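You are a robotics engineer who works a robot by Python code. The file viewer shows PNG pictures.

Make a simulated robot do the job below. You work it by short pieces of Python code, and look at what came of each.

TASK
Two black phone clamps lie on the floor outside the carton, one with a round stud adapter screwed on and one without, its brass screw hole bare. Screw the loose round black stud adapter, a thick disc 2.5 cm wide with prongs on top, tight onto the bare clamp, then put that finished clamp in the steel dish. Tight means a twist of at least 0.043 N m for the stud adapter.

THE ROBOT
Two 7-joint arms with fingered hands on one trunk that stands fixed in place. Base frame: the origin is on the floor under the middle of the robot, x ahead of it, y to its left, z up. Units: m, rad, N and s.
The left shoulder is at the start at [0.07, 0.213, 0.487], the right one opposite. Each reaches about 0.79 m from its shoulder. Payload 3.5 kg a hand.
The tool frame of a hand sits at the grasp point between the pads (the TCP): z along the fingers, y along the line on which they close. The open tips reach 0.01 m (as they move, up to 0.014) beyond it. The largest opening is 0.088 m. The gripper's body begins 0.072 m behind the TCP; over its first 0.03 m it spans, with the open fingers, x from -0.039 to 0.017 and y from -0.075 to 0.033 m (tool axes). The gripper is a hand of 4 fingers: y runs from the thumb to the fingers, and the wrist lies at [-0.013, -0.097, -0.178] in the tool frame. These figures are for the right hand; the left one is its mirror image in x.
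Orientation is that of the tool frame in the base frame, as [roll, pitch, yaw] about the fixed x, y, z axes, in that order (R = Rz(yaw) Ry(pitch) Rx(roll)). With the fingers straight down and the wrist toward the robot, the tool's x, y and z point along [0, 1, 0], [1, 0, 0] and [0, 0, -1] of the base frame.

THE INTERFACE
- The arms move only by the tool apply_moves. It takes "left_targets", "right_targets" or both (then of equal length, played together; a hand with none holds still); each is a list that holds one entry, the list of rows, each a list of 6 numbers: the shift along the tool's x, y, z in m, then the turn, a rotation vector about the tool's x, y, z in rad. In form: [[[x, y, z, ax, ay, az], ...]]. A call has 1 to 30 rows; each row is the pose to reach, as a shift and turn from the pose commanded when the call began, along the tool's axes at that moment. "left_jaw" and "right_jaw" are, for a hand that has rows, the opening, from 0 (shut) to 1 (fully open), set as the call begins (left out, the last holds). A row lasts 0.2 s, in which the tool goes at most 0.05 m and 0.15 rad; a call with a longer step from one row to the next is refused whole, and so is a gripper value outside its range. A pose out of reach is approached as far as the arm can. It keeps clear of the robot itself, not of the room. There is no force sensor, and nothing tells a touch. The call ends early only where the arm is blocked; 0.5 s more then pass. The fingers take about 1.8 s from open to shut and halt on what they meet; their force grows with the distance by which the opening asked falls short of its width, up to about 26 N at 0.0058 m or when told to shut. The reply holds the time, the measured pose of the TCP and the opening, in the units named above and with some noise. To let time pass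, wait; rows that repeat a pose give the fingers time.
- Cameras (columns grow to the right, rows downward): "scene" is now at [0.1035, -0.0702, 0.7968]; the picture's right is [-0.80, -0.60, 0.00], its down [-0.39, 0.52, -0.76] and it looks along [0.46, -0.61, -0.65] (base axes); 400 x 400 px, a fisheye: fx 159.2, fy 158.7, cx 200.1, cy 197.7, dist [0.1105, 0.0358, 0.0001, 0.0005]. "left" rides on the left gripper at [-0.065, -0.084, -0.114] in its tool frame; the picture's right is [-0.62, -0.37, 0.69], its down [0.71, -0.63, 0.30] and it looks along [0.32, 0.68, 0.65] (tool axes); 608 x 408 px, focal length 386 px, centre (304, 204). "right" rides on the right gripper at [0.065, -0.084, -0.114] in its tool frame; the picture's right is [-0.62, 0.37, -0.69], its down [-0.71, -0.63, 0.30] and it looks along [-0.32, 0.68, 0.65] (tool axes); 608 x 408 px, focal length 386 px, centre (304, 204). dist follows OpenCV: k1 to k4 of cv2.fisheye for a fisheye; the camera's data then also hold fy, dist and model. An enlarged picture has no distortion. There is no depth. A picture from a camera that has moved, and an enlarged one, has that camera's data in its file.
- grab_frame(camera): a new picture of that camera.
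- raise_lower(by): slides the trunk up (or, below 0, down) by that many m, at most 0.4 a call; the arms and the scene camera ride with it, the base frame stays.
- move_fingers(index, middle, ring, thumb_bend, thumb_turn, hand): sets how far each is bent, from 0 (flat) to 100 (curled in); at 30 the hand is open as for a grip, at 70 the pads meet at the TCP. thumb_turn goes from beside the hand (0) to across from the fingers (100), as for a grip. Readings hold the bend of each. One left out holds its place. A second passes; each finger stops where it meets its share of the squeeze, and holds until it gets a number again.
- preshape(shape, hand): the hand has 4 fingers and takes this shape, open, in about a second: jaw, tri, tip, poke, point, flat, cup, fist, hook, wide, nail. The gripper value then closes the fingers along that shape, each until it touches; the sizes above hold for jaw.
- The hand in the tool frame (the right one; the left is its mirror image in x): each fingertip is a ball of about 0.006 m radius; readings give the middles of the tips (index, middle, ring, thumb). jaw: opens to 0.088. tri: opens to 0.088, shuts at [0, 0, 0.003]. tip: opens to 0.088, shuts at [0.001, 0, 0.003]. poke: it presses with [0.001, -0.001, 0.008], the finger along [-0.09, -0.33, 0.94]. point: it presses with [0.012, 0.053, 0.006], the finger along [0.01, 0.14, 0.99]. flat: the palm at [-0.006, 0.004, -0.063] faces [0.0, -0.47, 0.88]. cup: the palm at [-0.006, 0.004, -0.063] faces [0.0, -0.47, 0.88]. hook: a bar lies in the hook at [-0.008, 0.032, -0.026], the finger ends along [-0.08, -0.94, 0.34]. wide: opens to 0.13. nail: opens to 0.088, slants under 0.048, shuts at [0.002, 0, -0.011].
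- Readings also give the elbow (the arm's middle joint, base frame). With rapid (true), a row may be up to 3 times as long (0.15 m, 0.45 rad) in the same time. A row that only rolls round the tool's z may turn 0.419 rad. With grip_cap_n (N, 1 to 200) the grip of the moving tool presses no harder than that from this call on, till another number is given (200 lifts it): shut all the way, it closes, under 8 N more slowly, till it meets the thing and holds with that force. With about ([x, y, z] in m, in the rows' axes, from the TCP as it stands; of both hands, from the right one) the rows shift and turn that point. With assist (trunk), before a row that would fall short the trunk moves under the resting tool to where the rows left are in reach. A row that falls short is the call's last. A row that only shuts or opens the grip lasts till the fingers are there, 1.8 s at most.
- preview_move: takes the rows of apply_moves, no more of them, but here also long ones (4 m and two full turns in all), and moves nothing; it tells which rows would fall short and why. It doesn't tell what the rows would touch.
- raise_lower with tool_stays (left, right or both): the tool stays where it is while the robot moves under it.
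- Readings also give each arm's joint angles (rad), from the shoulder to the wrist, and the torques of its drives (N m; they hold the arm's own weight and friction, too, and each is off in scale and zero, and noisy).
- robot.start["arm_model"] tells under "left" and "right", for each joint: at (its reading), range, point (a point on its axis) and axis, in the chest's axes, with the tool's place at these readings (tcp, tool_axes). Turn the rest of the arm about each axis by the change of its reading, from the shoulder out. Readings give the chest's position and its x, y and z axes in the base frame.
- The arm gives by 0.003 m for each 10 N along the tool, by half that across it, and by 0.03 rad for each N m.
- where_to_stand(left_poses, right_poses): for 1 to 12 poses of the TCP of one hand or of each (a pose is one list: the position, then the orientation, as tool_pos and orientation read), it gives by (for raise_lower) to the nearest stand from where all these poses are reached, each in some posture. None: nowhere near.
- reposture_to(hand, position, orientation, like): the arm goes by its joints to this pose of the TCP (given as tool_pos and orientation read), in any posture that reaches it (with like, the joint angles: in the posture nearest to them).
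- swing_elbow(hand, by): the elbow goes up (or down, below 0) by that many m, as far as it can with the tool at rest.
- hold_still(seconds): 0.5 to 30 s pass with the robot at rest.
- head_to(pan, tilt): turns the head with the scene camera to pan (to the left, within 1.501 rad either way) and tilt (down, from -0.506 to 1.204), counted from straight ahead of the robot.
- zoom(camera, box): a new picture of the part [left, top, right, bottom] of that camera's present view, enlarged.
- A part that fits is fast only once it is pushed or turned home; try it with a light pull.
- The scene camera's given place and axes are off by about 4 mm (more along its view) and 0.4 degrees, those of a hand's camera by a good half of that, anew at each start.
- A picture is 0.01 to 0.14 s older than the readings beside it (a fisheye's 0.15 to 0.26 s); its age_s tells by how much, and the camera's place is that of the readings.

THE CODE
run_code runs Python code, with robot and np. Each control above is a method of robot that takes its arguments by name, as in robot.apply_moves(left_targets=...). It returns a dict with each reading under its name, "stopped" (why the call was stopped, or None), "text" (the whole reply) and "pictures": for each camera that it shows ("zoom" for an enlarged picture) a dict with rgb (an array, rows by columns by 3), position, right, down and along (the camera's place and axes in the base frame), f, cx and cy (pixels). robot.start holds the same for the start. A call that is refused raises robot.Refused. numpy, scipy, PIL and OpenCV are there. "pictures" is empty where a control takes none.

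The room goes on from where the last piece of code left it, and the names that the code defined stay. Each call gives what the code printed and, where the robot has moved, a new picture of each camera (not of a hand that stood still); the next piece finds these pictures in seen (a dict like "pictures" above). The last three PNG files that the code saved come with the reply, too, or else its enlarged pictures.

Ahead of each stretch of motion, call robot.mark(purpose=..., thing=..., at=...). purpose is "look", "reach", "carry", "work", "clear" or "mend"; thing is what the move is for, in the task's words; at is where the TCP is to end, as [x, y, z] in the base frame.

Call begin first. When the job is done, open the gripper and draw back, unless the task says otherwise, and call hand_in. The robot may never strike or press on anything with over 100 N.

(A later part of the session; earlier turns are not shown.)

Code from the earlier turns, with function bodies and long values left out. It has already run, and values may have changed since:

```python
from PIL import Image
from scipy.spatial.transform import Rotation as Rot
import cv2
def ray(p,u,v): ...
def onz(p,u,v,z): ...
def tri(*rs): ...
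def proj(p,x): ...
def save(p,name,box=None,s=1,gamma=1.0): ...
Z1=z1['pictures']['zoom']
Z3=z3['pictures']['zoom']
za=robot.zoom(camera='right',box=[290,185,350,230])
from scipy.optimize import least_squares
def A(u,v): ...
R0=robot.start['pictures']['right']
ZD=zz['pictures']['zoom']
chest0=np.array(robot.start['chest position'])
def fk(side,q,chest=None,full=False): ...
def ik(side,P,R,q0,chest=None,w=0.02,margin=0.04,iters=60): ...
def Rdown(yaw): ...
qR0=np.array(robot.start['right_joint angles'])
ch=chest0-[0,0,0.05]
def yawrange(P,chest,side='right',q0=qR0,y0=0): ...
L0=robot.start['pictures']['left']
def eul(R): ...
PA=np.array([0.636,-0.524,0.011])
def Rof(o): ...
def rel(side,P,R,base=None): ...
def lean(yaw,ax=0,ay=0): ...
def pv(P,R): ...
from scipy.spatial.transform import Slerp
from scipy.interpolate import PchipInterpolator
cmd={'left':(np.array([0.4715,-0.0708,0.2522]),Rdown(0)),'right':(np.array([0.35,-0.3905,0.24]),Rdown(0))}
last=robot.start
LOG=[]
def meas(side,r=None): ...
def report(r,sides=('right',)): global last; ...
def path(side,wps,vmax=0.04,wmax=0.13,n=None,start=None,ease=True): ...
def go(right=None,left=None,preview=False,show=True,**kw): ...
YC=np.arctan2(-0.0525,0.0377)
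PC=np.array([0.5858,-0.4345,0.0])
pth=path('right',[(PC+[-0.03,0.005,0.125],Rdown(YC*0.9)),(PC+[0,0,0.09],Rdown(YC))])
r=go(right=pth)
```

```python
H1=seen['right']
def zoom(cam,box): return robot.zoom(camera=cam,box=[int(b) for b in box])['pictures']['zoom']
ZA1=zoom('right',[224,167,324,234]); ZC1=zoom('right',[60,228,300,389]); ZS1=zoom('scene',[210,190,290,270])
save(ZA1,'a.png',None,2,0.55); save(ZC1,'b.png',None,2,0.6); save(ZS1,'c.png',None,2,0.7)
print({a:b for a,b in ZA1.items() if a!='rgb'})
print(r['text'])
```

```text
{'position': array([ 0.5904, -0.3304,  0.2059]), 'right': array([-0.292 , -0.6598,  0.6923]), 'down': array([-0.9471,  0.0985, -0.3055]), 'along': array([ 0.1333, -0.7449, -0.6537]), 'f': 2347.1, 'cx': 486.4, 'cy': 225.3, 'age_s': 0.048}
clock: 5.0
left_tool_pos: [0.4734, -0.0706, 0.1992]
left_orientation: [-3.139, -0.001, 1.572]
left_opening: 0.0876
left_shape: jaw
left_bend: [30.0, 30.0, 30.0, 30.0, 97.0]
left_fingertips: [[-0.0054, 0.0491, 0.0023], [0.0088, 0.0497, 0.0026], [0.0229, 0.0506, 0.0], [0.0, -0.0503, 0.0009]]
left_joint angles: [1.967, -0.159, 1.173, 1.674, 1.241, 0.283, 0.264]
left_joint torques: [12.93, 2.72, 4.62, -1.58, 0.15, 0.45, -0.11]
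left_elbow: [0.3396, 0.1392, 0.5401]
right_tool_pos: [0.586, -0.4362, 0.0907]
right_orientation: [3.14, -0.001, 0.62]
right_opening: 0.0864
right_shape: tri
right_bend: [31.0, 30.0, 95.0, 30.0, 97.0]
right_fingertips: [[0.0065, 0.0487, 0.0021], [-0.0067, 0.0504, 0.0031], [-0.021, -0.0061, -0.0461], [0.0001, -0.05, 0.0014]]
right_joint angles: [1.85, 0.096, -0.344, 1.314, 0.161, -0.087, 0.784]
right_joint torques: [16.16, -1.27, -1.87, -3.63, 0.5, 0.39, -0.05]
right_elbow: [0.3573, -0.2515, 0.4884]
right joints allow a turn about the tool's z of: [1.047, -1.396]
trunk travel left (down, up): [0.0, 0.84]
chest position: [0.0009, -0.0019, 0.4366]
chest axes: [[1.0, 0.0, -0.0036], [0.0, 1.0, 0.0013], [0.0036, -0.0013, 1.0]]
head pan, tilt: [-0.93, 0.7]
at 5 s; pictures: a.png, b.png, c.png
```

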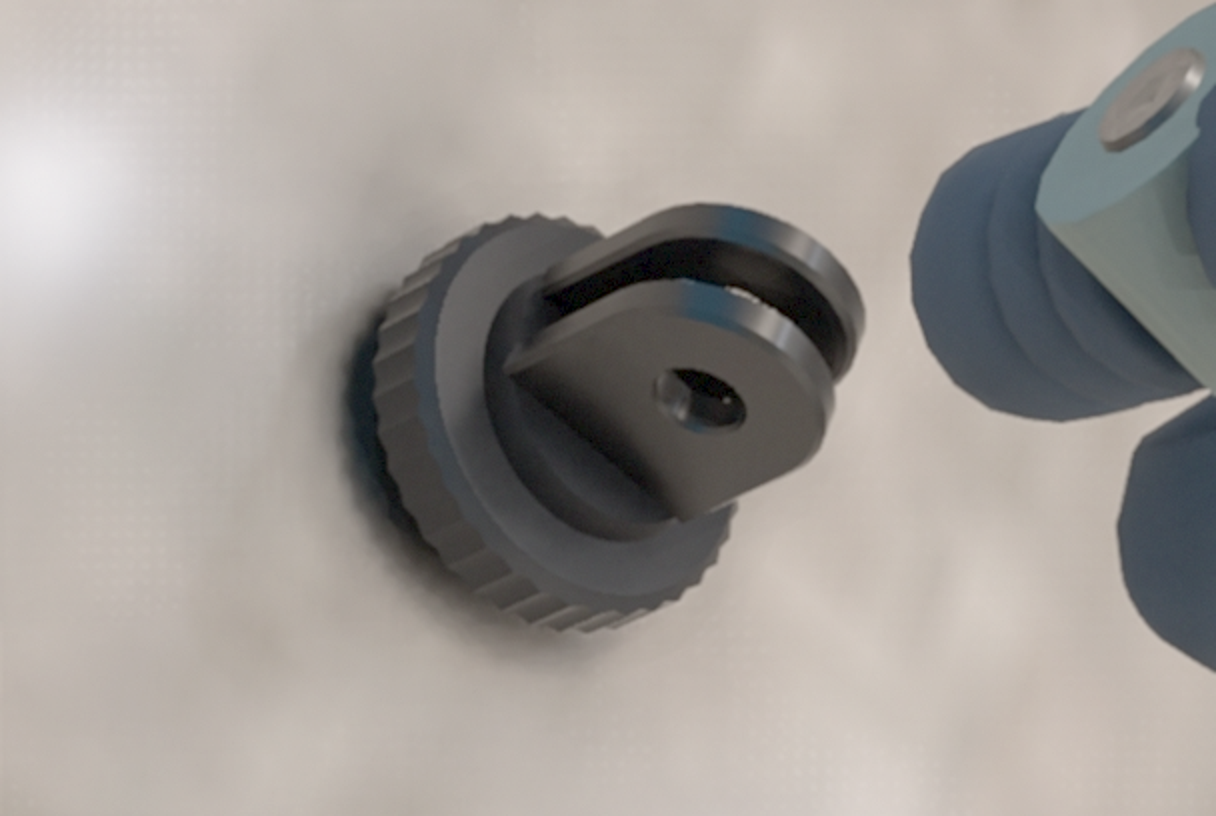

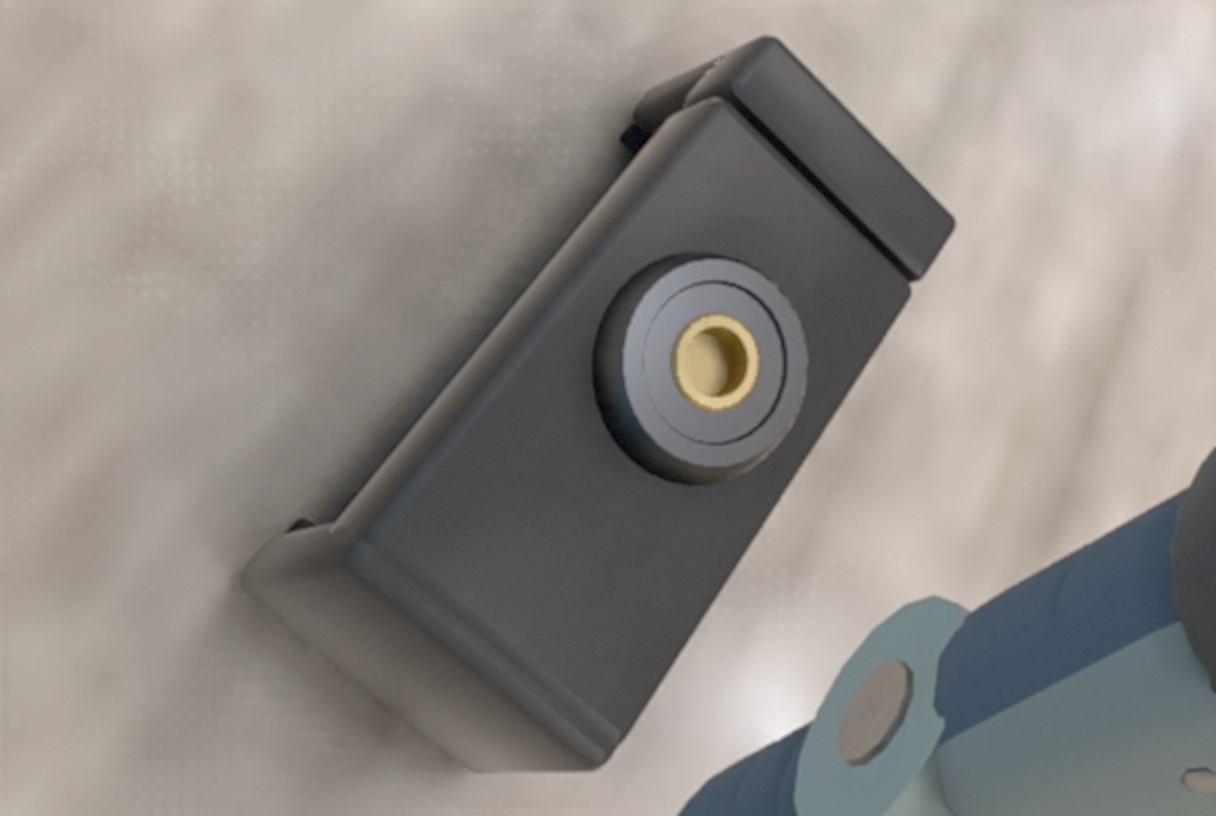

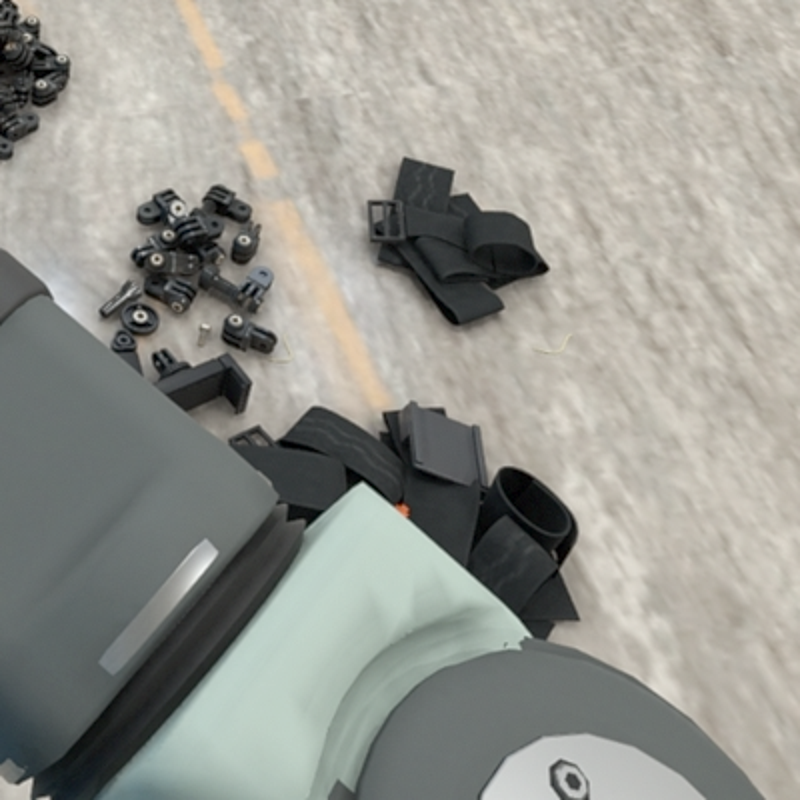

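```python
prs={'nearL_top':((408,226),(352,555)),'nearR_top':((410,445),(608,762)),'farL_top':((790,360),(768,38)),'farR_top':((797,555),(955,222)),
 'nearL_bot':((291,297),(243,580)),'nearR_bot':((288,500),(470,770)),'hole':((627,386),(715,361))}
X={}
for k,(a,b) in prs.items():
    x,e=tri(ray(Z1,a[0]/2,a[1]/2),ray(ZC1,b[0]/2,b[1]/2)); X[k]=x
    print(k,x.round(4),np.round(e,4))
ZA0=za['pictures']['zoom']
def circ(c,r,n=np.array([0,0,1.]),N=90):
    n=n/np.linalg.norm(n); a=np.cross(n,[1,0,0.01]); a/=np.linalg.norm(a); b=np.cross(n,a)
    t=np.linspace(0,2*np.pi,N+1)
    return np.array(c)+r*(np.outer(np.cos(t),a)+np.outer(np.sin(t),b))
def projN(p,Xs):
    v=np.array(Xs)-p['position']; z=v@p['along']
    return np.c_[p['cx']+p['f']*(v@p['right'])/z,p['cy']+p['f']*(v@p['down'])/z]
def overlay(p,curves,name,s=2,gamma=0.55):
    a=(255*(p['rgb']/255.)**gamma).astype(np.uint8)
    a=cv2.resize(a,None,fx=s,fy=s,interpolation=cv2.INTER_CUBIC)
    cols=[(255,0,0),(0,255,0),(0,128,255),(255,255,0),(255,0,255),(0,255,255)]
    for i,c in enumerate(curves):
        uv=projN(p,np.atleast_2d(c))*s
        if len(uv)==1: cv2.circle(a,tuple(int(round(v)) for v in uv[0]),3,cols[i%6],-1)
        else: cv2.polylines(a,[np.round(uv*16).astype(np.int32)],False,cols[i%6],1,cv2.LINE_AA,4)
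    Image.fromarray(a).save(name)
def cres(p,pts,c,r,n=np.array([0,0,1.]),s=2):
    out=[]
    for u,v in pts:
        o,d=ray(p,u/s,v/s); x=o+d*((np.array(c)-o)@n)/(d@n)
        out.append((np.linalg.norm(x-c)-r)*1000)
    return out
# top-flat inner edge of chamfer, hub base, disc bottom rim
top1=[(520,224),(460,272),(437,340),(442,420),(480,500),(540,565),(620,595),(690,580),(725,535),(580,228)]
bot1=[(376,360),(378,420),(400,490),(445,565),(500,608),(560,630)]
hub1=[(510,292),(486,350),(492,420),(530,485),(580,528),(630,540),(670,525)]
top0=[(520,360),(482,400),(470,460),(490,540),(540,605),(590,640)]
bot0=[(420,440),(422,500),(445,570),(485,630),(530,665)]
hub0=[(520,408),(503,460),(515,520),(545,565),(580,592)]
def f(v):
    c=v[:2];zt,zb,rt,rh=v[2:6]
    return np.r_[cres(ZA1,top1,[*c,zt],rt),cres(ZA1,bot1,[*c,zb],0.0125),cres(ZA1,hub1,[*c,zt],rh),cres(ZA0,top0,[*c,zt],rt),cres(ZA0,bot0,[*c,zb],0.0125),cres(ZA0,hub0,[*c,zt],rh)]
s_=least_squares(f,[0.635,-0.522,0.011,0.005,0.0115,0.008],x_scale=0.001); print(s_.x.round(4),s_.fun.round(2))
v=s_.x
cv=[circ([*v[:2],v[2]],v[4]),circ([*v[:2],v[3]],0.0125),circ([*v[:2],v[2]],v[5]),circ([*v[:2],0],0.003)]
overlay(ZA1,cv,'a.png');overlay(ZA0,cv,'b.png')
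print(onz(Z3,191,165,v[2]))
```

```text
nearL_top [ 0.5801 -0.3993  0.0272] [0.0002 0.0002]
nearR_top [ 0.555  -0.4171  0.0268] [0.0004 0.0004]
farL_top [ 0.6171 -0.4529  0.028 ] [0.0004 0.0004]
farR_top [ 0.5924 -0.47    0.0282] [0.0002 0.0002]
nearL_bot [ 0.5798 -0.3991  0.0015] [0.0001 0.0001]
nearR_bot [ 0.5551 -0.4156  0.0017] [0.0005 0.0005]
hole [ 0.5861 -0.4346  0.0316] [0.0002 0.0002]
[ 0.6363 -0.5222  0.0104  0.0057  0.0116  0.0081] [-0.01  0.04  0.26  0.54  0.41  0.41  0.15  0.15 -0.12 -0.33  0.11  0.17
  0.14  0.38  0.17  0.06  0.32  0.21  0.26  0.01  0.13  0.2   0.23 -0.49
 -0.55 -0.25 -0.17 -0.38  0.34 -0.32 -0.43 -0.36  0.05  0.48 -0.2  -0.39
 -0.38 -0.39  0.01]
[ 0.63316479 -0.5255491   0.01044753]
at 5 s; pictures: a.png, b.png
```

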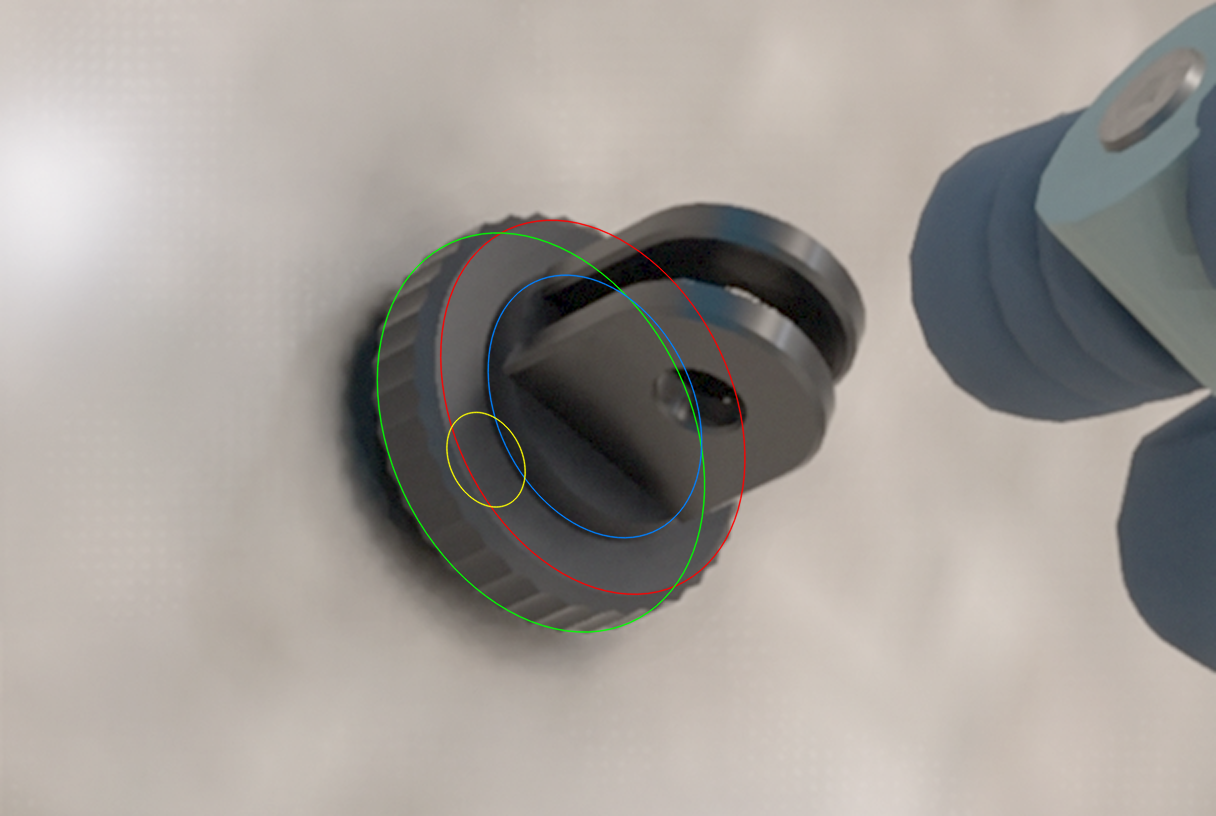

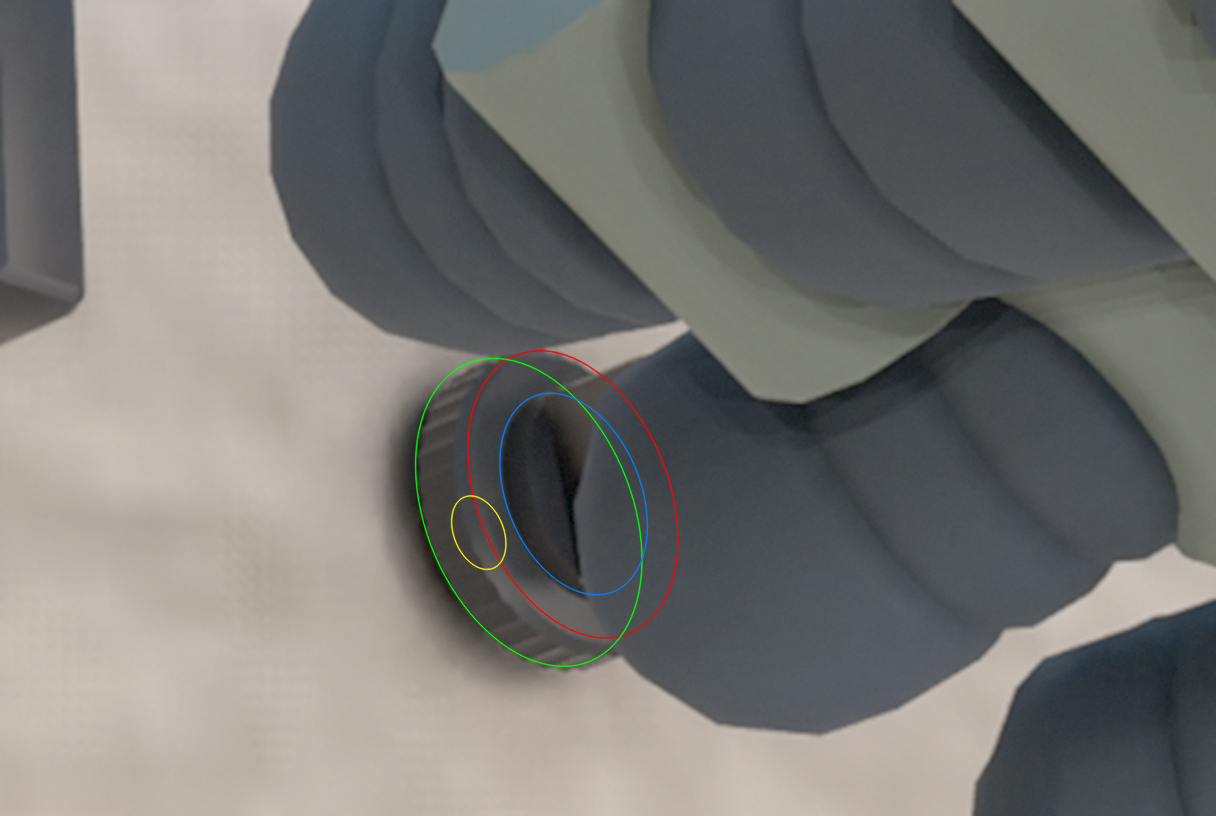

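```python
def E(a): return np.array([np.cos(a),np.sin(a),0.])
Zv=np.array([0,0,1.])
def Rleft(phi,lam):
    z=-np.sin(lam)*E(phi)-np.cos(lam)*Zv; y=E(phi-np.pi/2); return np.c_[np.cross(y,z),y,z]
import re
def short(t): return ' '.join(l for l in t.split('\n') if 'fingertips' not in l)[:330]
def pv2(right=None,left=None):
    a={}
    if right and left:
        n=max(len(right),len(left)); right=right+[right[-1]]*(n-len(right)); left=left+[left[-1]]*(n-len(left))
    if right: a['right_targets']=[[[float(v) for v in rel('right',*w)] for w in right]]
    if left: a['left_targets']=[[[float(v) for v in rel('left',*w)] for w in left]]
    return short(robot.preview_move(**a)['text'])
for W in ([0.42,-0.08],[0.38,-0.1],[0.46,-0.07],[0.36,-0.2]):
  W=np.array([*W,0.])
  for ph in (60,80):
    phi=np.radians(ph); lam=np.radians(55)
    RL=Rleft(phi,lam); PL=W+0.027*E(phi)+0.018*Zv
    pre=(PL+0.14*E(phi+0.4)+0.08*Zv,RL)
    print(W,ph,'place',pv2([(PC+0.1*Zv,Rdown(YC)),(W+0.12*Zv,Rdown(phi-np.pi)),(W+0.015*Zv,Rdown(phi-np.pi))],[pre,pre,pre]))
    ys=[1.5,1.5,2,2.4,2.6,2.8,3.0,3.2]
    print('   up',pv2([(PC+0.1*Zv,Rdown(YC)),(W+0.12*Zv,Rdown(1.0))]+[(W+0.037*Zv,Rdown(y)) for y in ys],[pre,(PL,RL)]))
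    ys=[1.5,1.2,0.9,0.6,0.4,0.2,0,-0.2,-0.4]
    print('   dn',pv2([(PC+0.1*Zv,Rdown(YC)),(W+0.12*Zv,Rdown(1.0))]+[(W+0.037*Zv,Rdown(y)) for y in ys],[pre,(PL,RL)]))
```

```text
[ 0.42 -0.08  0.  ] 60 place every row is in reach
   up every row is in reach
   dn every row is in reach
[ 0.42 -0.08  0.  ] 80 place every row is in reach
   up every row is in reach
   dn every row is in reach
[ 0.38 -0.1   0.  ] 60 place every row is in reach
   up right hand would fall short: row 6 (row 6: the arm would meet the robot's body; short by 0.0 m and 4.555 rad; no clear posture reaches the last pose from here; it does with the tool turned by [0.262, 0.017, 0.0] rad about the base axes; with assist the robot looks for a place from which the rows are in reach)
   dn right hand would fall short: row 6, 7, 8, 9, 10, 11 (row 6: the arm would meet the robot's body; short by 0.0 m and 0.07 rad; no clear posture reaches the last pose from here; it does with the tool turned by [0.489, 0.192, 0.0] rad about the base axes; with assist the robot looks for a place from which the rows are in reach)
[ 0.38 -0.1   0.  ] 80 place every row is in reach
   up right hand would fall short: row 6 (row 6: the arm would meet the robot's body; short by 0.0 m and 4.555 rad; no clear posture reaches the last pose from here; it does with the tool turned by [0.262, 0.017, 0.0] rad about the base axes; with assist the robot looks for a place from which the rows are in reach)
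   dn right hand would fall short: row 6, 7, 8, 9, 10, 11 (row 6: the arm would meet the robot's body; short by 0.0 m and 0.07 rad; no clear posture reaches the last pose from here; it does with the tool turned by [0.489, 0.192, 0.0] rad about the base axes; with assist the robot looks for a place from which the rows are in reach)
[ 0.46 -0.07  0.  ] 60 place right hand would fall short: row 2, 3 (row 2: joint 2, 5 at its end (1 is at the shoulder); short by 0.023 m and 0.07 rad; no clear posture reaches the last pose from here; with assist the robot looks for a place from which the rows are in reach)
   up right hand would fall short: row 6 (row 6: joint 2, 5 at its end (1 is at the shoulder); short by 0.003 m and 2.217 rad; no clear posture reaches the last pose from here; it does with the tool turned by [0.524, 0.035, 0.0] rad about the base axes; with assist the robot looks for a place from which the rows are in reach)
   dn every row is in reach
[ 0.46 -0.07  0.  ] 80 place right hand would fall short: row 3 (row 3: joint 2, 5 at its end (1 is at the shoulder); short by 0.059 m and 0.0 rad; the last pose is in reach with the trunk moved by 0.1 m; with assist the robot looks for a place from which the rows are in reach)
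   up right hand would fall short: row 6 (row 6: joint 2, 5 at its end (1 is at the shoulder); short by 0.003 m and 2.182 rad; no clear posture reaches the last pose from here; it does with the tool turned by [0.524, 0.035, 0.0] rad about the base axes; with assist the robot looks for a place from which the rows are in reach)
   dn every row is in reach
[ 0.36 -0.2   0.  ] 60 place every row is in reach
   up right hand would fall short: row 6 (row 6: the arm would meet the robot's body; short by 0.0 m and 3.334 rad; another posture of the arm reaches the last pose; with assist the robot looks for a place from which the rows are in reach)
   dn every row is in reach
[ 0.36 -0.2   0.  ] 80 place left hand would fall short: row 1, 2, 3 (row 1: the arm would meet the robot's body; short by 0.046 m and 0.262 rad; no clear posture reaches the last pose from here; it does with the tool turned by [0.017, 0.14, -0.209] rad about the base axes; with assist the robot looks for a place from which the rows are in reach)
   up left hand would fall short: row 1, 2, 3, 4, 5, 6, 7, 8, 9, 10 (row 1: the arm would meet the robot's body; short by 0.046 m and 0.262 rad; no clear posture reaches the last pose from here; it does with the tool turned by [0.017, 0.14, -0.209] rad about the base axes; with assist the robot looks for a place from which the rows ar
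   dn left hand would fall short: row 1, 2, 3, 4, 5, 6, 7, 8, 9, 10, 11 (row 1: the arm would meet the robot's body; short by 0.046 m and 0.262 rad; no clear posture reaches the last pose from here; it does with the tool turned by [0.017, 0.14, -0.209] rad about the base axes; with assist the robot looks for a place from which the row
at 5 s; pictures: scene
```

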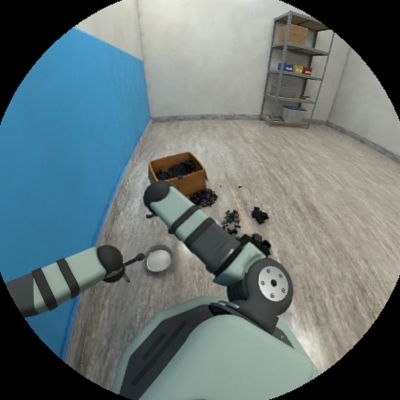

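```python
robot.mark(purpose='look',thing='free floor beside the steel dish',at=[0.586,-0.436,0.09])
r=robot.head_to(pan=-0.3,tilt=1.1); report(r)
ZS2=zoom('scene',[100,120,300,320]); save(ZS2,'a.png',None,2,0.8)
print({a:b for a,b in ZS2.items() if a!='rgb'})
print(proj(ZS2,[0.42,-0.08,0])*2,proj(ZS2,[0.3,-0.08,0])*2,proj(ZS2,[0.3,0.1,0])*2)
```

```text
t 6.4 stopped None chest [0.0009, -0.0019, 0.4366]
right pos [ 0.5858 -0.4362  0.0903] err mm [ 0.  -1.7  0.3] rot err [-0.0001  0.0012 -0.0028] open 0.0864 bend [31.0, 30.0, 95.0, 30.0, 97.0]
  tips [[0.0065, 0.0487, 0.0021], [-0.0067, 0.0504, 0.0031], [-0.021, -0.0061, -0.0461], [0.0001, -0.05, 0.0014]] 
  q [1.85, 0.096, -0.344, 1.314, 0.159, -0.087, 0.784] tau [16.0, -0.71, -1.74, -3.82, 0.59, 0.49, -0.01]
{'position': array([ 0.1135, -0.0198,  0.7169]), 'right': array([-2.955e-01, -9.553e-01, -2.000e-04]), 'down': array([-0.8528,  0.2639, -0.4506]), 'along': array([ 0.4306, -0.133 , -0.8927]), 'f': 254.1, 'cx': 200.1, 'cy': 148.9, 'age_s': 0.178}
[378.75141359 327.6192097 ] [401.97358831 401.14481604] [277.96628089 438.93084058]
at 6 s; pictures: scene, a.png
```

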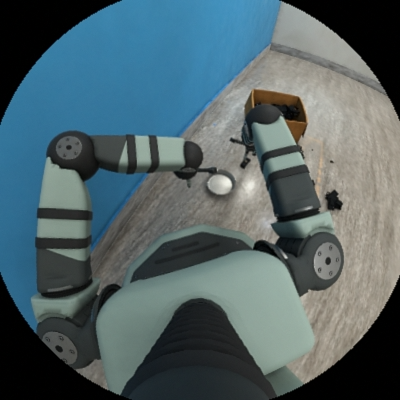

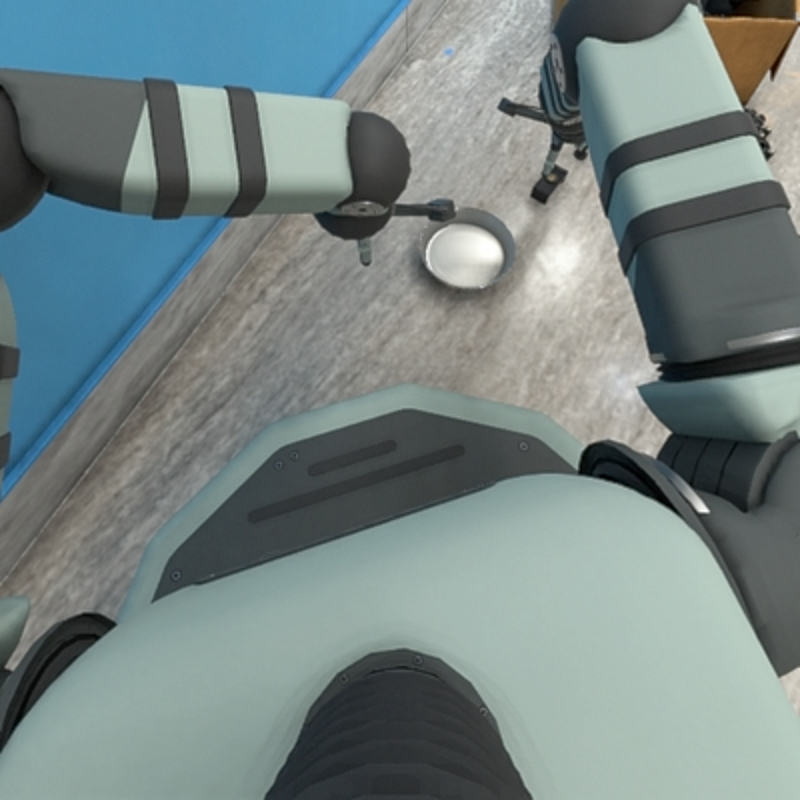

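```python
print([onz(ZS2,u/2,v/2,0).round(3) for u,v in [(440,15),(400,80),(270,250),(130,410),(10,575)]])
print([onz(L0,*uv,0).round(3) for uv in [(378,20),(352,170),(325,380)]])
ZL=zoom('left',[200,0,500,200]); save(ZL,'a.png',None,1.5,0.8)
rr=robot.preview_move(left_targets=[[[0,0,0.01,0,0,0]]]); print(rr.keys(), rr['text'])
chest=np.array(last['chest position'])
def sim(side,poses,q0):
    q=np.array(q0,float); out=[]
    for P,R in poses:
        q,e=ik(side,P,R,q,chest); p,r_,pts,ax=fk(side,q,chest,True); out.append((q.copy(),e,pts))
    return out
o=sim('right',path('right',[(PC+[-0.03,0.005,0.125],Rdown(YC*0.9)),(PC+[0,0,0.09],Rdown(YC))],start=(np.array([0.35,-0.3905,0.19]),Rdown(0))),qR0)
print(o[-1][0].round(2),o[-1][2][3].round(3))
for W in ([0.42,-0.08],[0.41,-0.12]):
  W=np.array([*W,0.])
  for ph in (60,75,90):
   for la in (40,55):
    phi=np.radians(ph); lam=np.radians(la)
    RL=Rleft(phi,lam); PL=W+0.027*E(phi)+0.018*Zv
    o=sim('left',path('left',[(PL+0.06*E(phi+0.4)+0.08*Zv,RL),(PL,RL)]),last['left_joint angles'])
    print(W,ph,la,o[-1][0].round(2),round(o[-1][1],4),'elbow',o[-1][2][3].round(3),'wrist',o[-1][2][5].round(3),'min wall',min((0.69-x[2][3][0]-x[2][3][1])/1.414 for x in o).round(3))
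```

```text
[array([ 1.098, -0.416,  0.   ]), array([ 0.929, -0.272,  0.   ]), array([0.608, 0.053, 0.   ]), array([0.402, 0.293, 0.   ]), array([0.235, 0.449, 0.   ])]
[array([ 0.904, -0.212,  0.   ]), array([ 0.741, -0.041,  0.   ]), array([0.552, 0.135, 0.   ])]
dict_keys(['stopped', 'text', 'every row is in reach', 'left fingertips at the last pose, as now bent (base frame)', 'pictures']) every row is in reach
left fingertips at the last pose, as now bent (base frame): [[0.521, -0.076, 0.19], [0.522, -0.062, 0.189], [0.522, -0.048, 0.192], [0.422, -0.071, 0.191]]
[ 1.83  0.08 -0.37  1.3   0.13 -0.09  0.81] [ 0.36  -0.247  0.487]
[ 0.42 -0.08  0.  ] 60 40 [ 1.25  0.42  1.01  1.54 -0.04  0.07 -0.91] 0.0 elbow [0.33  0.311 0.335] wrist [0.411 0.099 0.146] min wall -0.0
[ 0.42 -0.08  0.  ] 60 55 [ 1.11  0.45  1.08  1.37 -0.17 -0.23 -0.85] 0.0 elbow [0.312 0.316 0.302] wrist [0.426 0.124 0.11 ] min wall -0.003
[ 0.42 -0.08  0.  ] 75 40 [ 1.23  0.45  0.97  1.7  -0.15  0.41 -0.82] 0.0 elbow [0.324 0.319 0.328] wrist [0.365 0.091 0.146] min wall -0.002
[ 0.42 -0.08  0.  ] 75 55 [ 1.08  0.5   1.03  1.57 -0.33  0.12 -0.82] 0.0 elbow [0.3   0.333 0.295] wrist [0.373 0.119 0.11 ] min wall -0.004
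[ 0.42 -0.08  0.  ] 90 40 [ 1.23  0.39  0.87  1.8  -0.29  0.77 -0.68] 0.0 elbow [0.329 0.302 0.326] wrist [0.323 0.071 0.146] min wall 0.002
[ 0.42 -0.08  0.  ] 90 55 [ 1.03  0.48  0.96  1.69 -0.55  0.47 -0.82] 0.0 elbow [0.294 0.328 0.282] wrist [0.323 0.1   0.11 ] min wall -0.001
[ 0.41 -0.12  0.  ] 60 40 [ 1.25  0.32  1.    1.52 -0.04  0.14 -0.86] 0.0 elbow [0.338 0.281 0.331] wrist [0.402 0.059 0.146] min wall 0.008
[ 0.41 -0.12  0.  ] 60 55 [ 1.11  0.35  1.07  1.36 -0.17 -0.15 -0.82] 0.0 elbow [0.319 0.29  0.297] wrist [0.416 0.084 0.11 ] min wall 0.004
[ 0.41 -0.12  0.  ] 75 40 [ 1.23  0.32  0.95  1.67 -0.14  0.49 -0.74] 0.0 elbow [0.335 0.283 0.326] wrist [0.355 0.051 0.146] min wall 0.008
[ 0.41 -0.12  0.  ] 75 55 [ 1.08  0.4   1.01  1.55 -0.34  0.21 -0.79] 0.0 elbow [0.31  0.303 0.289] wrist [0.363 0.079 0.11 ] min wall 0.002
[ 0.41 -0.12  0.  ] 90 40 [ 1.32  0.18  0.76  1.75 -0.25  0.86 -0.45] 0.0 elbow [0.349 0.245 0.344] wrist [0.313 0.031 0.146] min wall 0.025
[ 0.41 -0.12  0.  ] 90 55 [ 1.09  0.32  0.83  1.65 -0.62  0.6  -0.72] 0.0 elbow [0.316 0.283 0.287] wrist [0.313 0.06  0.11 ] min wall 0.01
at 6 s; pictures: scene, a.png
```

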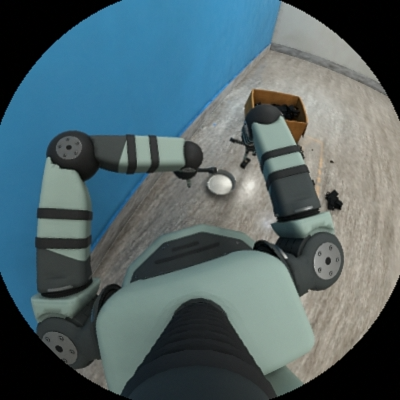

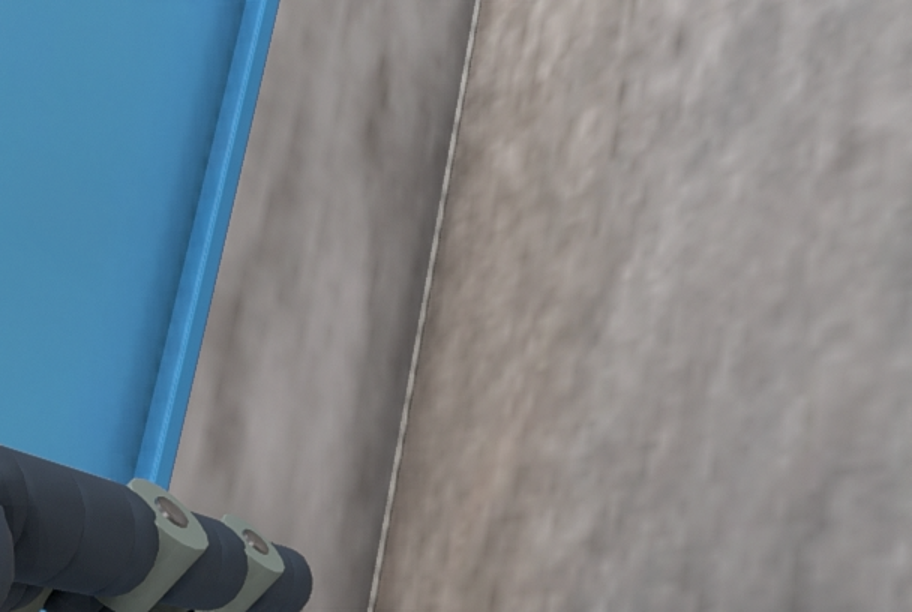

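```python
def wall(p): return (0.69-p[0]-p[1])/1.414
def swivel(side,P,R,q,step,n):
    out=[];q=np.array(q,float);prev=None
    for i in range(n):
        p,r_,pts,axs=fk(side,q,chest,True)
        J=np.vstack([np.cross(axs,p-pts).T,0.2*axs.T]); nv=np.linalg.svd(J)[2][-1]
        if prev is None: nv=nv*np.sign(nv[1])
        elif nv@prev<0: nv=-nv
        prev=nv
        q,e=ik(side,P,R,q+step*nv,chest)
        if e>1e-3: break
        out.append((q.copy(),fk(side,q,chest,True)[2]))
    return out
for W in ([0.42,-0.08],[0.42,-0.11]):
  W=np.array([*W,0.])
  for ph in (65,80):
    phi=np.radians(ph); lam=np.radians(50)
    RL=Rleft(phi,lam); PL=W+0.006*E(phi)+0.018*Zv
    o=sim('left',path('left',[(PL+0.06*E(phi+0.4)+0.08*Zv,RL),(PL,RL)]),last['left_joint angles'])
    print(W,ph,'cam',(PL+RL@[-0.065,-0.084,-0.114]).round(3))
    for q,pts in swivel('left',PL,RL,o[-1][0],-0.1,20)[1::3]:
        print('   ',q.round(2),'elbow',pts[3].round(3),round(wall(pts[3]),3),'w5',pts[4].round(3),round(wall(pts[4]),3))
# dish
pts=[(107,190),(120,135),(160,92),(220,72),(280,85),(314,140),(300,205),(250,255),(190,271),(130,245)]
ptsR=[(175,120),(160,70),(110,22),(60,4),(30,3),(5,120),(50,152),(100,163),(150,153)]
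def f(v): return np.r_[cres(ZD,pts,v[:3],v[3],s=1),cres(R0,ptsR,v[:3],v[3],s=1)]
s_=least_squares(f,[0.49,-0.24,0.04,0.08]); print(s_.x.round(4),s_.fun.round(1)); DISH=s_.x
```

```text
[ 0.42 -0.08  0.  ] 65 cam [0.366 0.002 0.141]
    [ 1.22  0.38  0.9   1.51 -0.27  0.05 -0.77] elbow [0.328 0.301 0.322] 0.043 w5 [0.378 0.157 0.159] 0.109
    [ 1.31  0.3   0.71  1.5  -0.41  0.09 -0.64] elbow [0.341 0.281 0.341] 0.048 w5 [0.381 0.158 0.159] 0.107
    [ 1.38  0.2   0.53  1.48 -0.56  0.14 -0.51] elbow [0.352 0.257 0.357] 0.058 w5 [0.384 0.159 0.159] 0.104
    [ 1.44  0.09  0.35  1.46 -0.7   0.2  -0.38] elbow [0.358 0.228 0.37 ] 0.074 w5 [0.389 0.159 0.16 ] 0.1
    [ 1.47 -0.04  0.17  1.44 -0.82  0.29 -0.25] elbow [0.36  0.196 0.379] 0.095 w5 [0.395 0.158 0.162] 0.097
    [ 1.49 -0.17 -0.01  1.41 -0.94  0.39 -0.12] elbow [0.357 0.163 0.384] 0.12 w5 [0.402 0.156 0.165] 0.094
    [ 1.48 -0.29 -0.2   1.39 -1.05  0.5   0.  ] elbow [0.35  0.132 0.383] 0.147 w5 [0.409 0.151 0.169] 0.092
[ 0.42 -0.08  0.  ] 80 cam [ 0.346 -0.015  0.141]
    [ 1.2   0.38  0.84  1.64 -0.41  0.41 -0.71] elbow [0.325 0.301 0.316] 0.045 w5 [0.339 0.151 0.151] 0.142
    [ 1.3   0.28  0.65  1.63 -0.53  0.45 -0.58] elbow [0.341 0.276 0.338] 0.051 w5 [0.344 0.15  0.153] 0.139
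    [ 1.39  0.16  0.47  1.62 -0.63  0.51 -0.44] elbow [0.353 0.246 0.357] 0.064 w5 [0.349 0.149 0.156] 0.135
    [ 1.45  0.03  0.29  1.61 -0.73  0.58 -0.29] elbow [0.359 0.211 0.374] 0.085 w5 [0.356 0.147 0.16 ] 0.133
    [ 1.49 -0.12  0.12  1.59 -0.82  0.67 -0.14] elbow [0.359 0.173 0.386] 0.112 w5 [0.362 0.143 0.164] 0.131
    [ 1.52 -0.27 -0.05  1.58 -0.9   0.76  0.02] elbow [0.352 0.135 0.392] 0.144 w5 [0.368 0.137 0.169] 0.131
    [ 1.52 -0.36 -0.15  1.58 -0.93  0.82  0.11] elbow [0.345 0.111 0.394] 0.165 w5 [0.372 0.133 0.173] 0.132
[ 0.42 -0.11  0.  ] 65 cam [ 0.366 -0.028  0.141]
    [ 1.22  0.3   0.9   1.46 -0.27  0.09 -0.72] elbow [0.334 0.276 0.319] 0.057 w5 [0.381 0.128 0.158] 0.128
    [ 1.31  0.21  0.71  1.45 -0.41  0.13 -0.58] elbow [0.346 0.255 0.339] 0.063 w5 [0.383 0.129 0.159] 0.126
    [ 1.38  0.11  0.53  1.44 -0.54  0.18 -0.45] elbow [0.354 0.23  0.356] 0.075 w5 [0.387 0.129 0.159] 0.123
    [ 1.43 -0.    0.34  1.42 -0.67  0.25 -0.31] elbow [0.358 0.201 0.37 ] 0.092 w5 [0.392 0.128 0.161] 0.12
    [ 1.47 -0.13  0.17  1.39 -0.79  0.33 -0.17] elbow [0.357 0.17  0.379] 0.115 w5 [0.398 0.127 0.164] 0.117
    [ 1.49 -0.25 -0.02  1.37 -0.89  0.43 -0.03] elbow [0.352 0.138 0.384] 0.141 w5 [0.405 0.123 0.167] 0.115
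    [ 1.48 -0.36 -0.17  1.35 -0.97  0.52  0.09] elbow [0.344 0.112 0.385] 0.166 w5 [0.41  0.119 0.171] 0.114
[ 0.42 -0.11  0.  ] 80 cam [ 0.346 -0.045  0.141]
    [ 1.22  0.27  0.82  1.59 -0.41  0.46 -0.63] elbow [0.335 0.27  0.317] 0.06 w5 [0.344 0.121 0.151] 0.16
    [ 1.32  0.17  0.63  1.58 -0.51  0.51 -0.48] elbow [0.348 0.244 0.34 ] 0.069 w5 [0.349 0.12  0.155] 0.157
    [ 1.4   0.05  0.45  1.57 -0.6   0.57 -0.33] elbow [0.356 0.213 0.361] 0.086 w5 [0.354 0.118 0.159] 0.154
    [ 1.46 -0.09  0.28  1.56 -0.68  0.64 -0.16] elbow [0.358 0.177 0.378] 0.109 w5 [0.36  0.114 0.163] 0.153
    [ 1.51 -0.23  0.11  1.55 -0.74  0.72  0.  ] elbow [0.353 0.14  0.39 ] 0.139 w5 [0.365 0.108 0.169] 0.153
    [ 1.53 -0.36 -0.03  1.55 -0.79  0.79  0.15] elbow [0.344 0.108 0.396] 0.168 w5 [0.369 0.102 0.175] 0.155
    [ 1.53 -0.36 -0.03  1.55 -0.78  0.79  0.15] elbow [0.344 0.108 0.396] 0.168 w5 [0.369 0.102 0.174] 0.155
[ 0.4904 -0.2484  0.0459  0.0747] [-0.4  2.6  3.4  1.   0.7 -0.1 -0.4 -0.3 -0.7 -1.9 -0.2 -3.4 -1.4 -0.1
  0.8  2.5  1.8 -1.5 -2.2]
at 6 s; pictures: none, as the robot has not moved
```

```python
for W in ([0.42,-0.10],[0.415,-0.085],[0.405,-0.12]):
    W=np.array([*W,0.])
    o=sim('right',path('right',[(PC+0.1*Zv,Rdown(YC)),(W+0.10*Zv,Rdown(1.0)),(W+0.037*Zv,Rdown(1.2))]),last['right_joint angles'])
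    q=o[-1][0]
    print(W)
    ys=list(np.arange(1.3,3.25,0.1))+list(np.arange(3.1,0.25,-0.1))
    o=sim('right',[(W+0.037*Zv,Rdown(y)) for y in ys],q)
    for y,(q,e,pts) in list(zip(ys,o))[::4]: print('  ',round(y,1),q.round(2),round(e,3),pts[3].round(3),pts[4].round(3))
    phi=np.radians(72); RL=Rleft(phi,np.radians(50)); PL=W+0.006*E(phi)+0.018*Zv
    pre=(PL+0.14*E(phi+0.4)+0.08*Zv,RL)
    ys=[1.5,1.8,2.1,2.4,2.7,3.0,3.2,3.0,2.6,2.2,1.8,1.4,1.0,0.7,0.5,0.3,0.1]
    print(pv2([(PC+0.1*Zv,Rdown(YC)),(W+0.12*Zv,Rdown(1.0))]+[(W+0.037*Zv,Rdown(y)) for y in ys],[pre,(PL,RL)]))
```

```text
[ 0.42 -0.1   0.  ]
   1.3 [ 1.81 -0.21 -0.34  1.77 -0.98  0.2  -1.2 ] 0.0 [ 0.358 -0.161  0.478] [ 0.409 -0.237  0.275]
   1.7 [ 1.75 -0.22 -0.41  1.56 -1.09 -0.08 -1.38] 0.0 [ 0.36  -0.16   0.463] [ 0.445 -0.239  0.272]
   2.1 [ 1.68 -0.24 -0.45  1.34 -1.19 -0.35 -1.51] 0.0 [ 0.36  -0.156  0.444] [ 0.479 -0.226  0.268]
   2.5 [ 1.61 -0.26 -0.48  1.11 -1.28 -0.6  -1.63] 0.0 [ 0.359 -0.15   0.422] [ 0.508 -0.201  0.264]
   2.9 [ 1.54 -0.29 -0.5   0.9  -1.35 -0.84 -1.75] 0.0 [ 0.355 -0.142  0.402] [ 0.525 -0.167  0.259]
   3.1 [ 1.51 -0.32 -0.52  0.82 -1.38 -0.93 -1.83] 0.0 [ 0.352 -0.135  0.394] [ 0.529 -0.148  0.258]
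   2.7 [ 1.57 -0.28 -0.49  1.   -1.32 -0.72 -1.68] 0.0 [ 0.357 -0.147  0.411] [ 0.518 -0.185  0.261]
   2.3 [ 1.65 -0.25 -0.48  1.22 -1.24 -0.48 -1.57] 0.0 [ 0.36  -0.153  0.433] [ 0.495 -0.215  0.266]
   1.9 [ 1.72 -0.23 -0.44  1.45 -1.15 -0.22 -1.45] 0.0 [ 0.36  -0.158  0.453] [ 0.463 -0.234  0.27 ]
   1.5 [ 1.78 -0.22 -0.38  1.67 -1.05  0.06 -1.3 ] 0.0 [ 0.359 -0.16   0.471] [ 0.427 -0.24   0.273]
   1.1 [ 1.83 -0.22 -0.3   1.85 -0.91  0.36 -1.08] 0.0 [ 0.357 -0.158  0.485] [ 0.393 -0.23   0.276]
   0.7 [ 1.88 -0.26 -0.19  1.99 -0.66  0.65 -0.69] 0.0 [ 0.351 -0.143  0.497] [ 0.366 -0.198  0.281]
   0.3 [ 1.93 -0.33  0.03  2.07 -0.08  0.8   0.01] 0.0 [ 0.34  -0.117  0.509] [ 0.341 -0.137  0.286]
right hand would fall short: row 12 (row 12: joint 5, 7 at its end (1 is at the shoulder); short by 0.001 m and 0.157 rad; the last pose is in reach with the trunk moved by 0.1 m; with assist the robot looks for a place from which the rows are in reach)
[ 0.415 -0.085  0.   ]
   1.3 [ 1.82 -0.25 -0.32  1.79 -0.96  0.23 -1.18] 0.0 [ 0.356 -0.15   0.48 ] [ 0.406 -0.222  0.275]
   1.7 [ 1.76 -0.26 -0.38  1.59 -1.07 -0.06 -1.37] 0.0 [ 0.358 -0.15   0.465] [ 0.441 -0.224  0.272]
   2.1 [ 1.7  -0.28 -0.43  1.37 -1.17 -0.33 -1.51] 0.0 [ 0.358 -0.145  0.447] [ 0.476 -0.211  0.268]
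   2.5 [ 1.62 -0.3  -0.46  1.14 -1.25 -0.59 -1.62] 0.0 [ 0.356 -0.14   0.426] [ 0.504 -0.186  0.264]
   2.9 [ 1.55 -0.33 -0.49  0.93 -1.33 -0.82 -1.74] 0.0 [ 0.353 -0.132  0.405] [ 0.521 -0.152  0.26 ]
   3.1 [ 1.5  -0.35 -0.54  0.81 -1.41 -0.9  -1.77] 0.0 [ 0.349 -0.126  0.391] [ 0.528 -0.133  0.257]
   2.7 [ 1.57 -0.32 -0.53  1.   -1.35 -0.67 -1.64] 0.0 [ 0.354 -0.134  0.41 ] [ 0.517 -0.169  0.262]
   2.3 [ 1.64 -0.31 -0.51  1.23 -1.26 -0.43 -1.53] 0.0 [ 0.356 -0.137  0.432] [ 0.494 -0.199  0.267]
   1.9 [ 1.71 -0.3  -0.47  1.47 -1.17 -0.17 -1.42] 0.0 [ 0.356 -0.14   0.452] [ 0.461 -0.218  0.271]
   1.5 [ 1.78 -0.29 -0.4   1.68 -1.07  0.11 -1.26] 0.0 [ 0.355 -0.141  0.469] [ 0.425 -0.224  0.274]
   1.1 [ 1.83 -0.3  -0.32  1.87 -0.93  0.4  -1.03] 0.0 [ 0.352 -0.136  0.483] [ 0.391 -0.213  0.277]
   0.7 [ 1.89 -0.35 -0.2   2.   -0.65  0.68 -0.6 ] 0.0 [ 0.344 -0.117  0.496] [ 0.363 -0.179  0.282]
   0.3 [ 1.94 -0.36  0.09  2.07  0.01  0.8   0.09] 0.0 [ 0.337 -0.107  0.509] [ 0.335 -0.118  0.286]
right hand would fall short: row 12, 13 (row 12: joint 5, 7 at its end (1 is at the shoulder); short by 0.002 m and 0.209 rad; the last pose is in reach with the trunk moved by 0.1 m; with assist the robot looks for a place from which the rows are in reach)
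[ 0.405 -0.12   0.   ]
   1.3 [ 1.81 -0.16 -0.36  1.83 -1.01  0.21 -1.3 ] 0.0 [ 0.361 -0.176  0.479] [ 0.394 -0.259  0.274]
   1.7 [ 1.76 -0.19 -0.42  1.64 -1.1  -0.08 -1.47] 0.0 [ 0.362 -0.171  0.466] [ 0.43  -0.259  0.272]
   2.1 [ 1.71 -0.22 -0.47  1.44 -1.18 -0.34 -1.61] 0.0 [ 0.361 -0.162  0.45 ] [ 0.464 -0.244  0.27 ]
   2.5 [ 1.65 -0.27 -0.51  1.25 -1.25 -0.57 -1.74] 0.0 [ 0.359 -0.149  0.433] [ 0.492 -0.217  0.268]
   2.9 [ 1.59 -0.34 -0.57  1.1  -1.31 -0.75 -1.9 ] 0.0 [ 0.353 -0.13   0.419] [ 0.509 -0.181  0.267]
   3.1 [ 1.69 -0.32 -0.32  1.21 -0.93 -0.96 -2.28] 0.0 [ 0.354 -0.13   0.443] [ 0.494 -0.156  0.271]
   2.7 [ 1.72 -0.18 -0.22  1.3  -0.89 -0.84 -2.07] 0.0 [ 0.362 -0.167  0.453] [ 0.486 -0.196  0.269]
   2.3 [ 1.77 -0.07 -0.17  1.44 -0.83 -0.63 -1.89] 0.0 [ 0.364 -0.198  0.467] [ 0.465 -0.229  0.269]
   1.9 [ 1.82  0.02 -0.13  1.61 -0.77 -0.38 -1.73] 0.0 [ 0.363 -0.223  0.481] [ 0.435 -0.251  0.271]
   1.5 [ 1.85  0.09 -0.08  1.78 -0.7  -0.08 -1.56] 0.0 [ 0.36  -0.243  0.491] [ 0.402 -0.26   0.272]
   1.1 [ 1.87  0.14 -0.03  1.94 -0.61  0.25 -1.35] 0.0 [ 0.357 -0.256  0.496] [ 0.37  -0.255  0.273]
   0.7 [ 1.88  0.14  0.06  2.06 -0.45  0.6  -1.02] 0.0 [ 0.357 -0.254  0.497] [ 0.347 -0.231  0.275]
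   0.3 [ 1.87  0.09  0.24  2.13  0.04  0.86 -0.37] 0.0 [ 0.359 -0.233  0.498] [ 0.334 -0.176  0.283]
right hand would fall short: row 12 (row 12: joint 5, 7 at its end (1 is at the shoulder); short by 0.001 m and 0.209 rad; the last pose is in reach with the trunk moved by 0.1 m; with assist the robot looks for a place from which the rows are in reach)
at 6 s; pictures: scene
```

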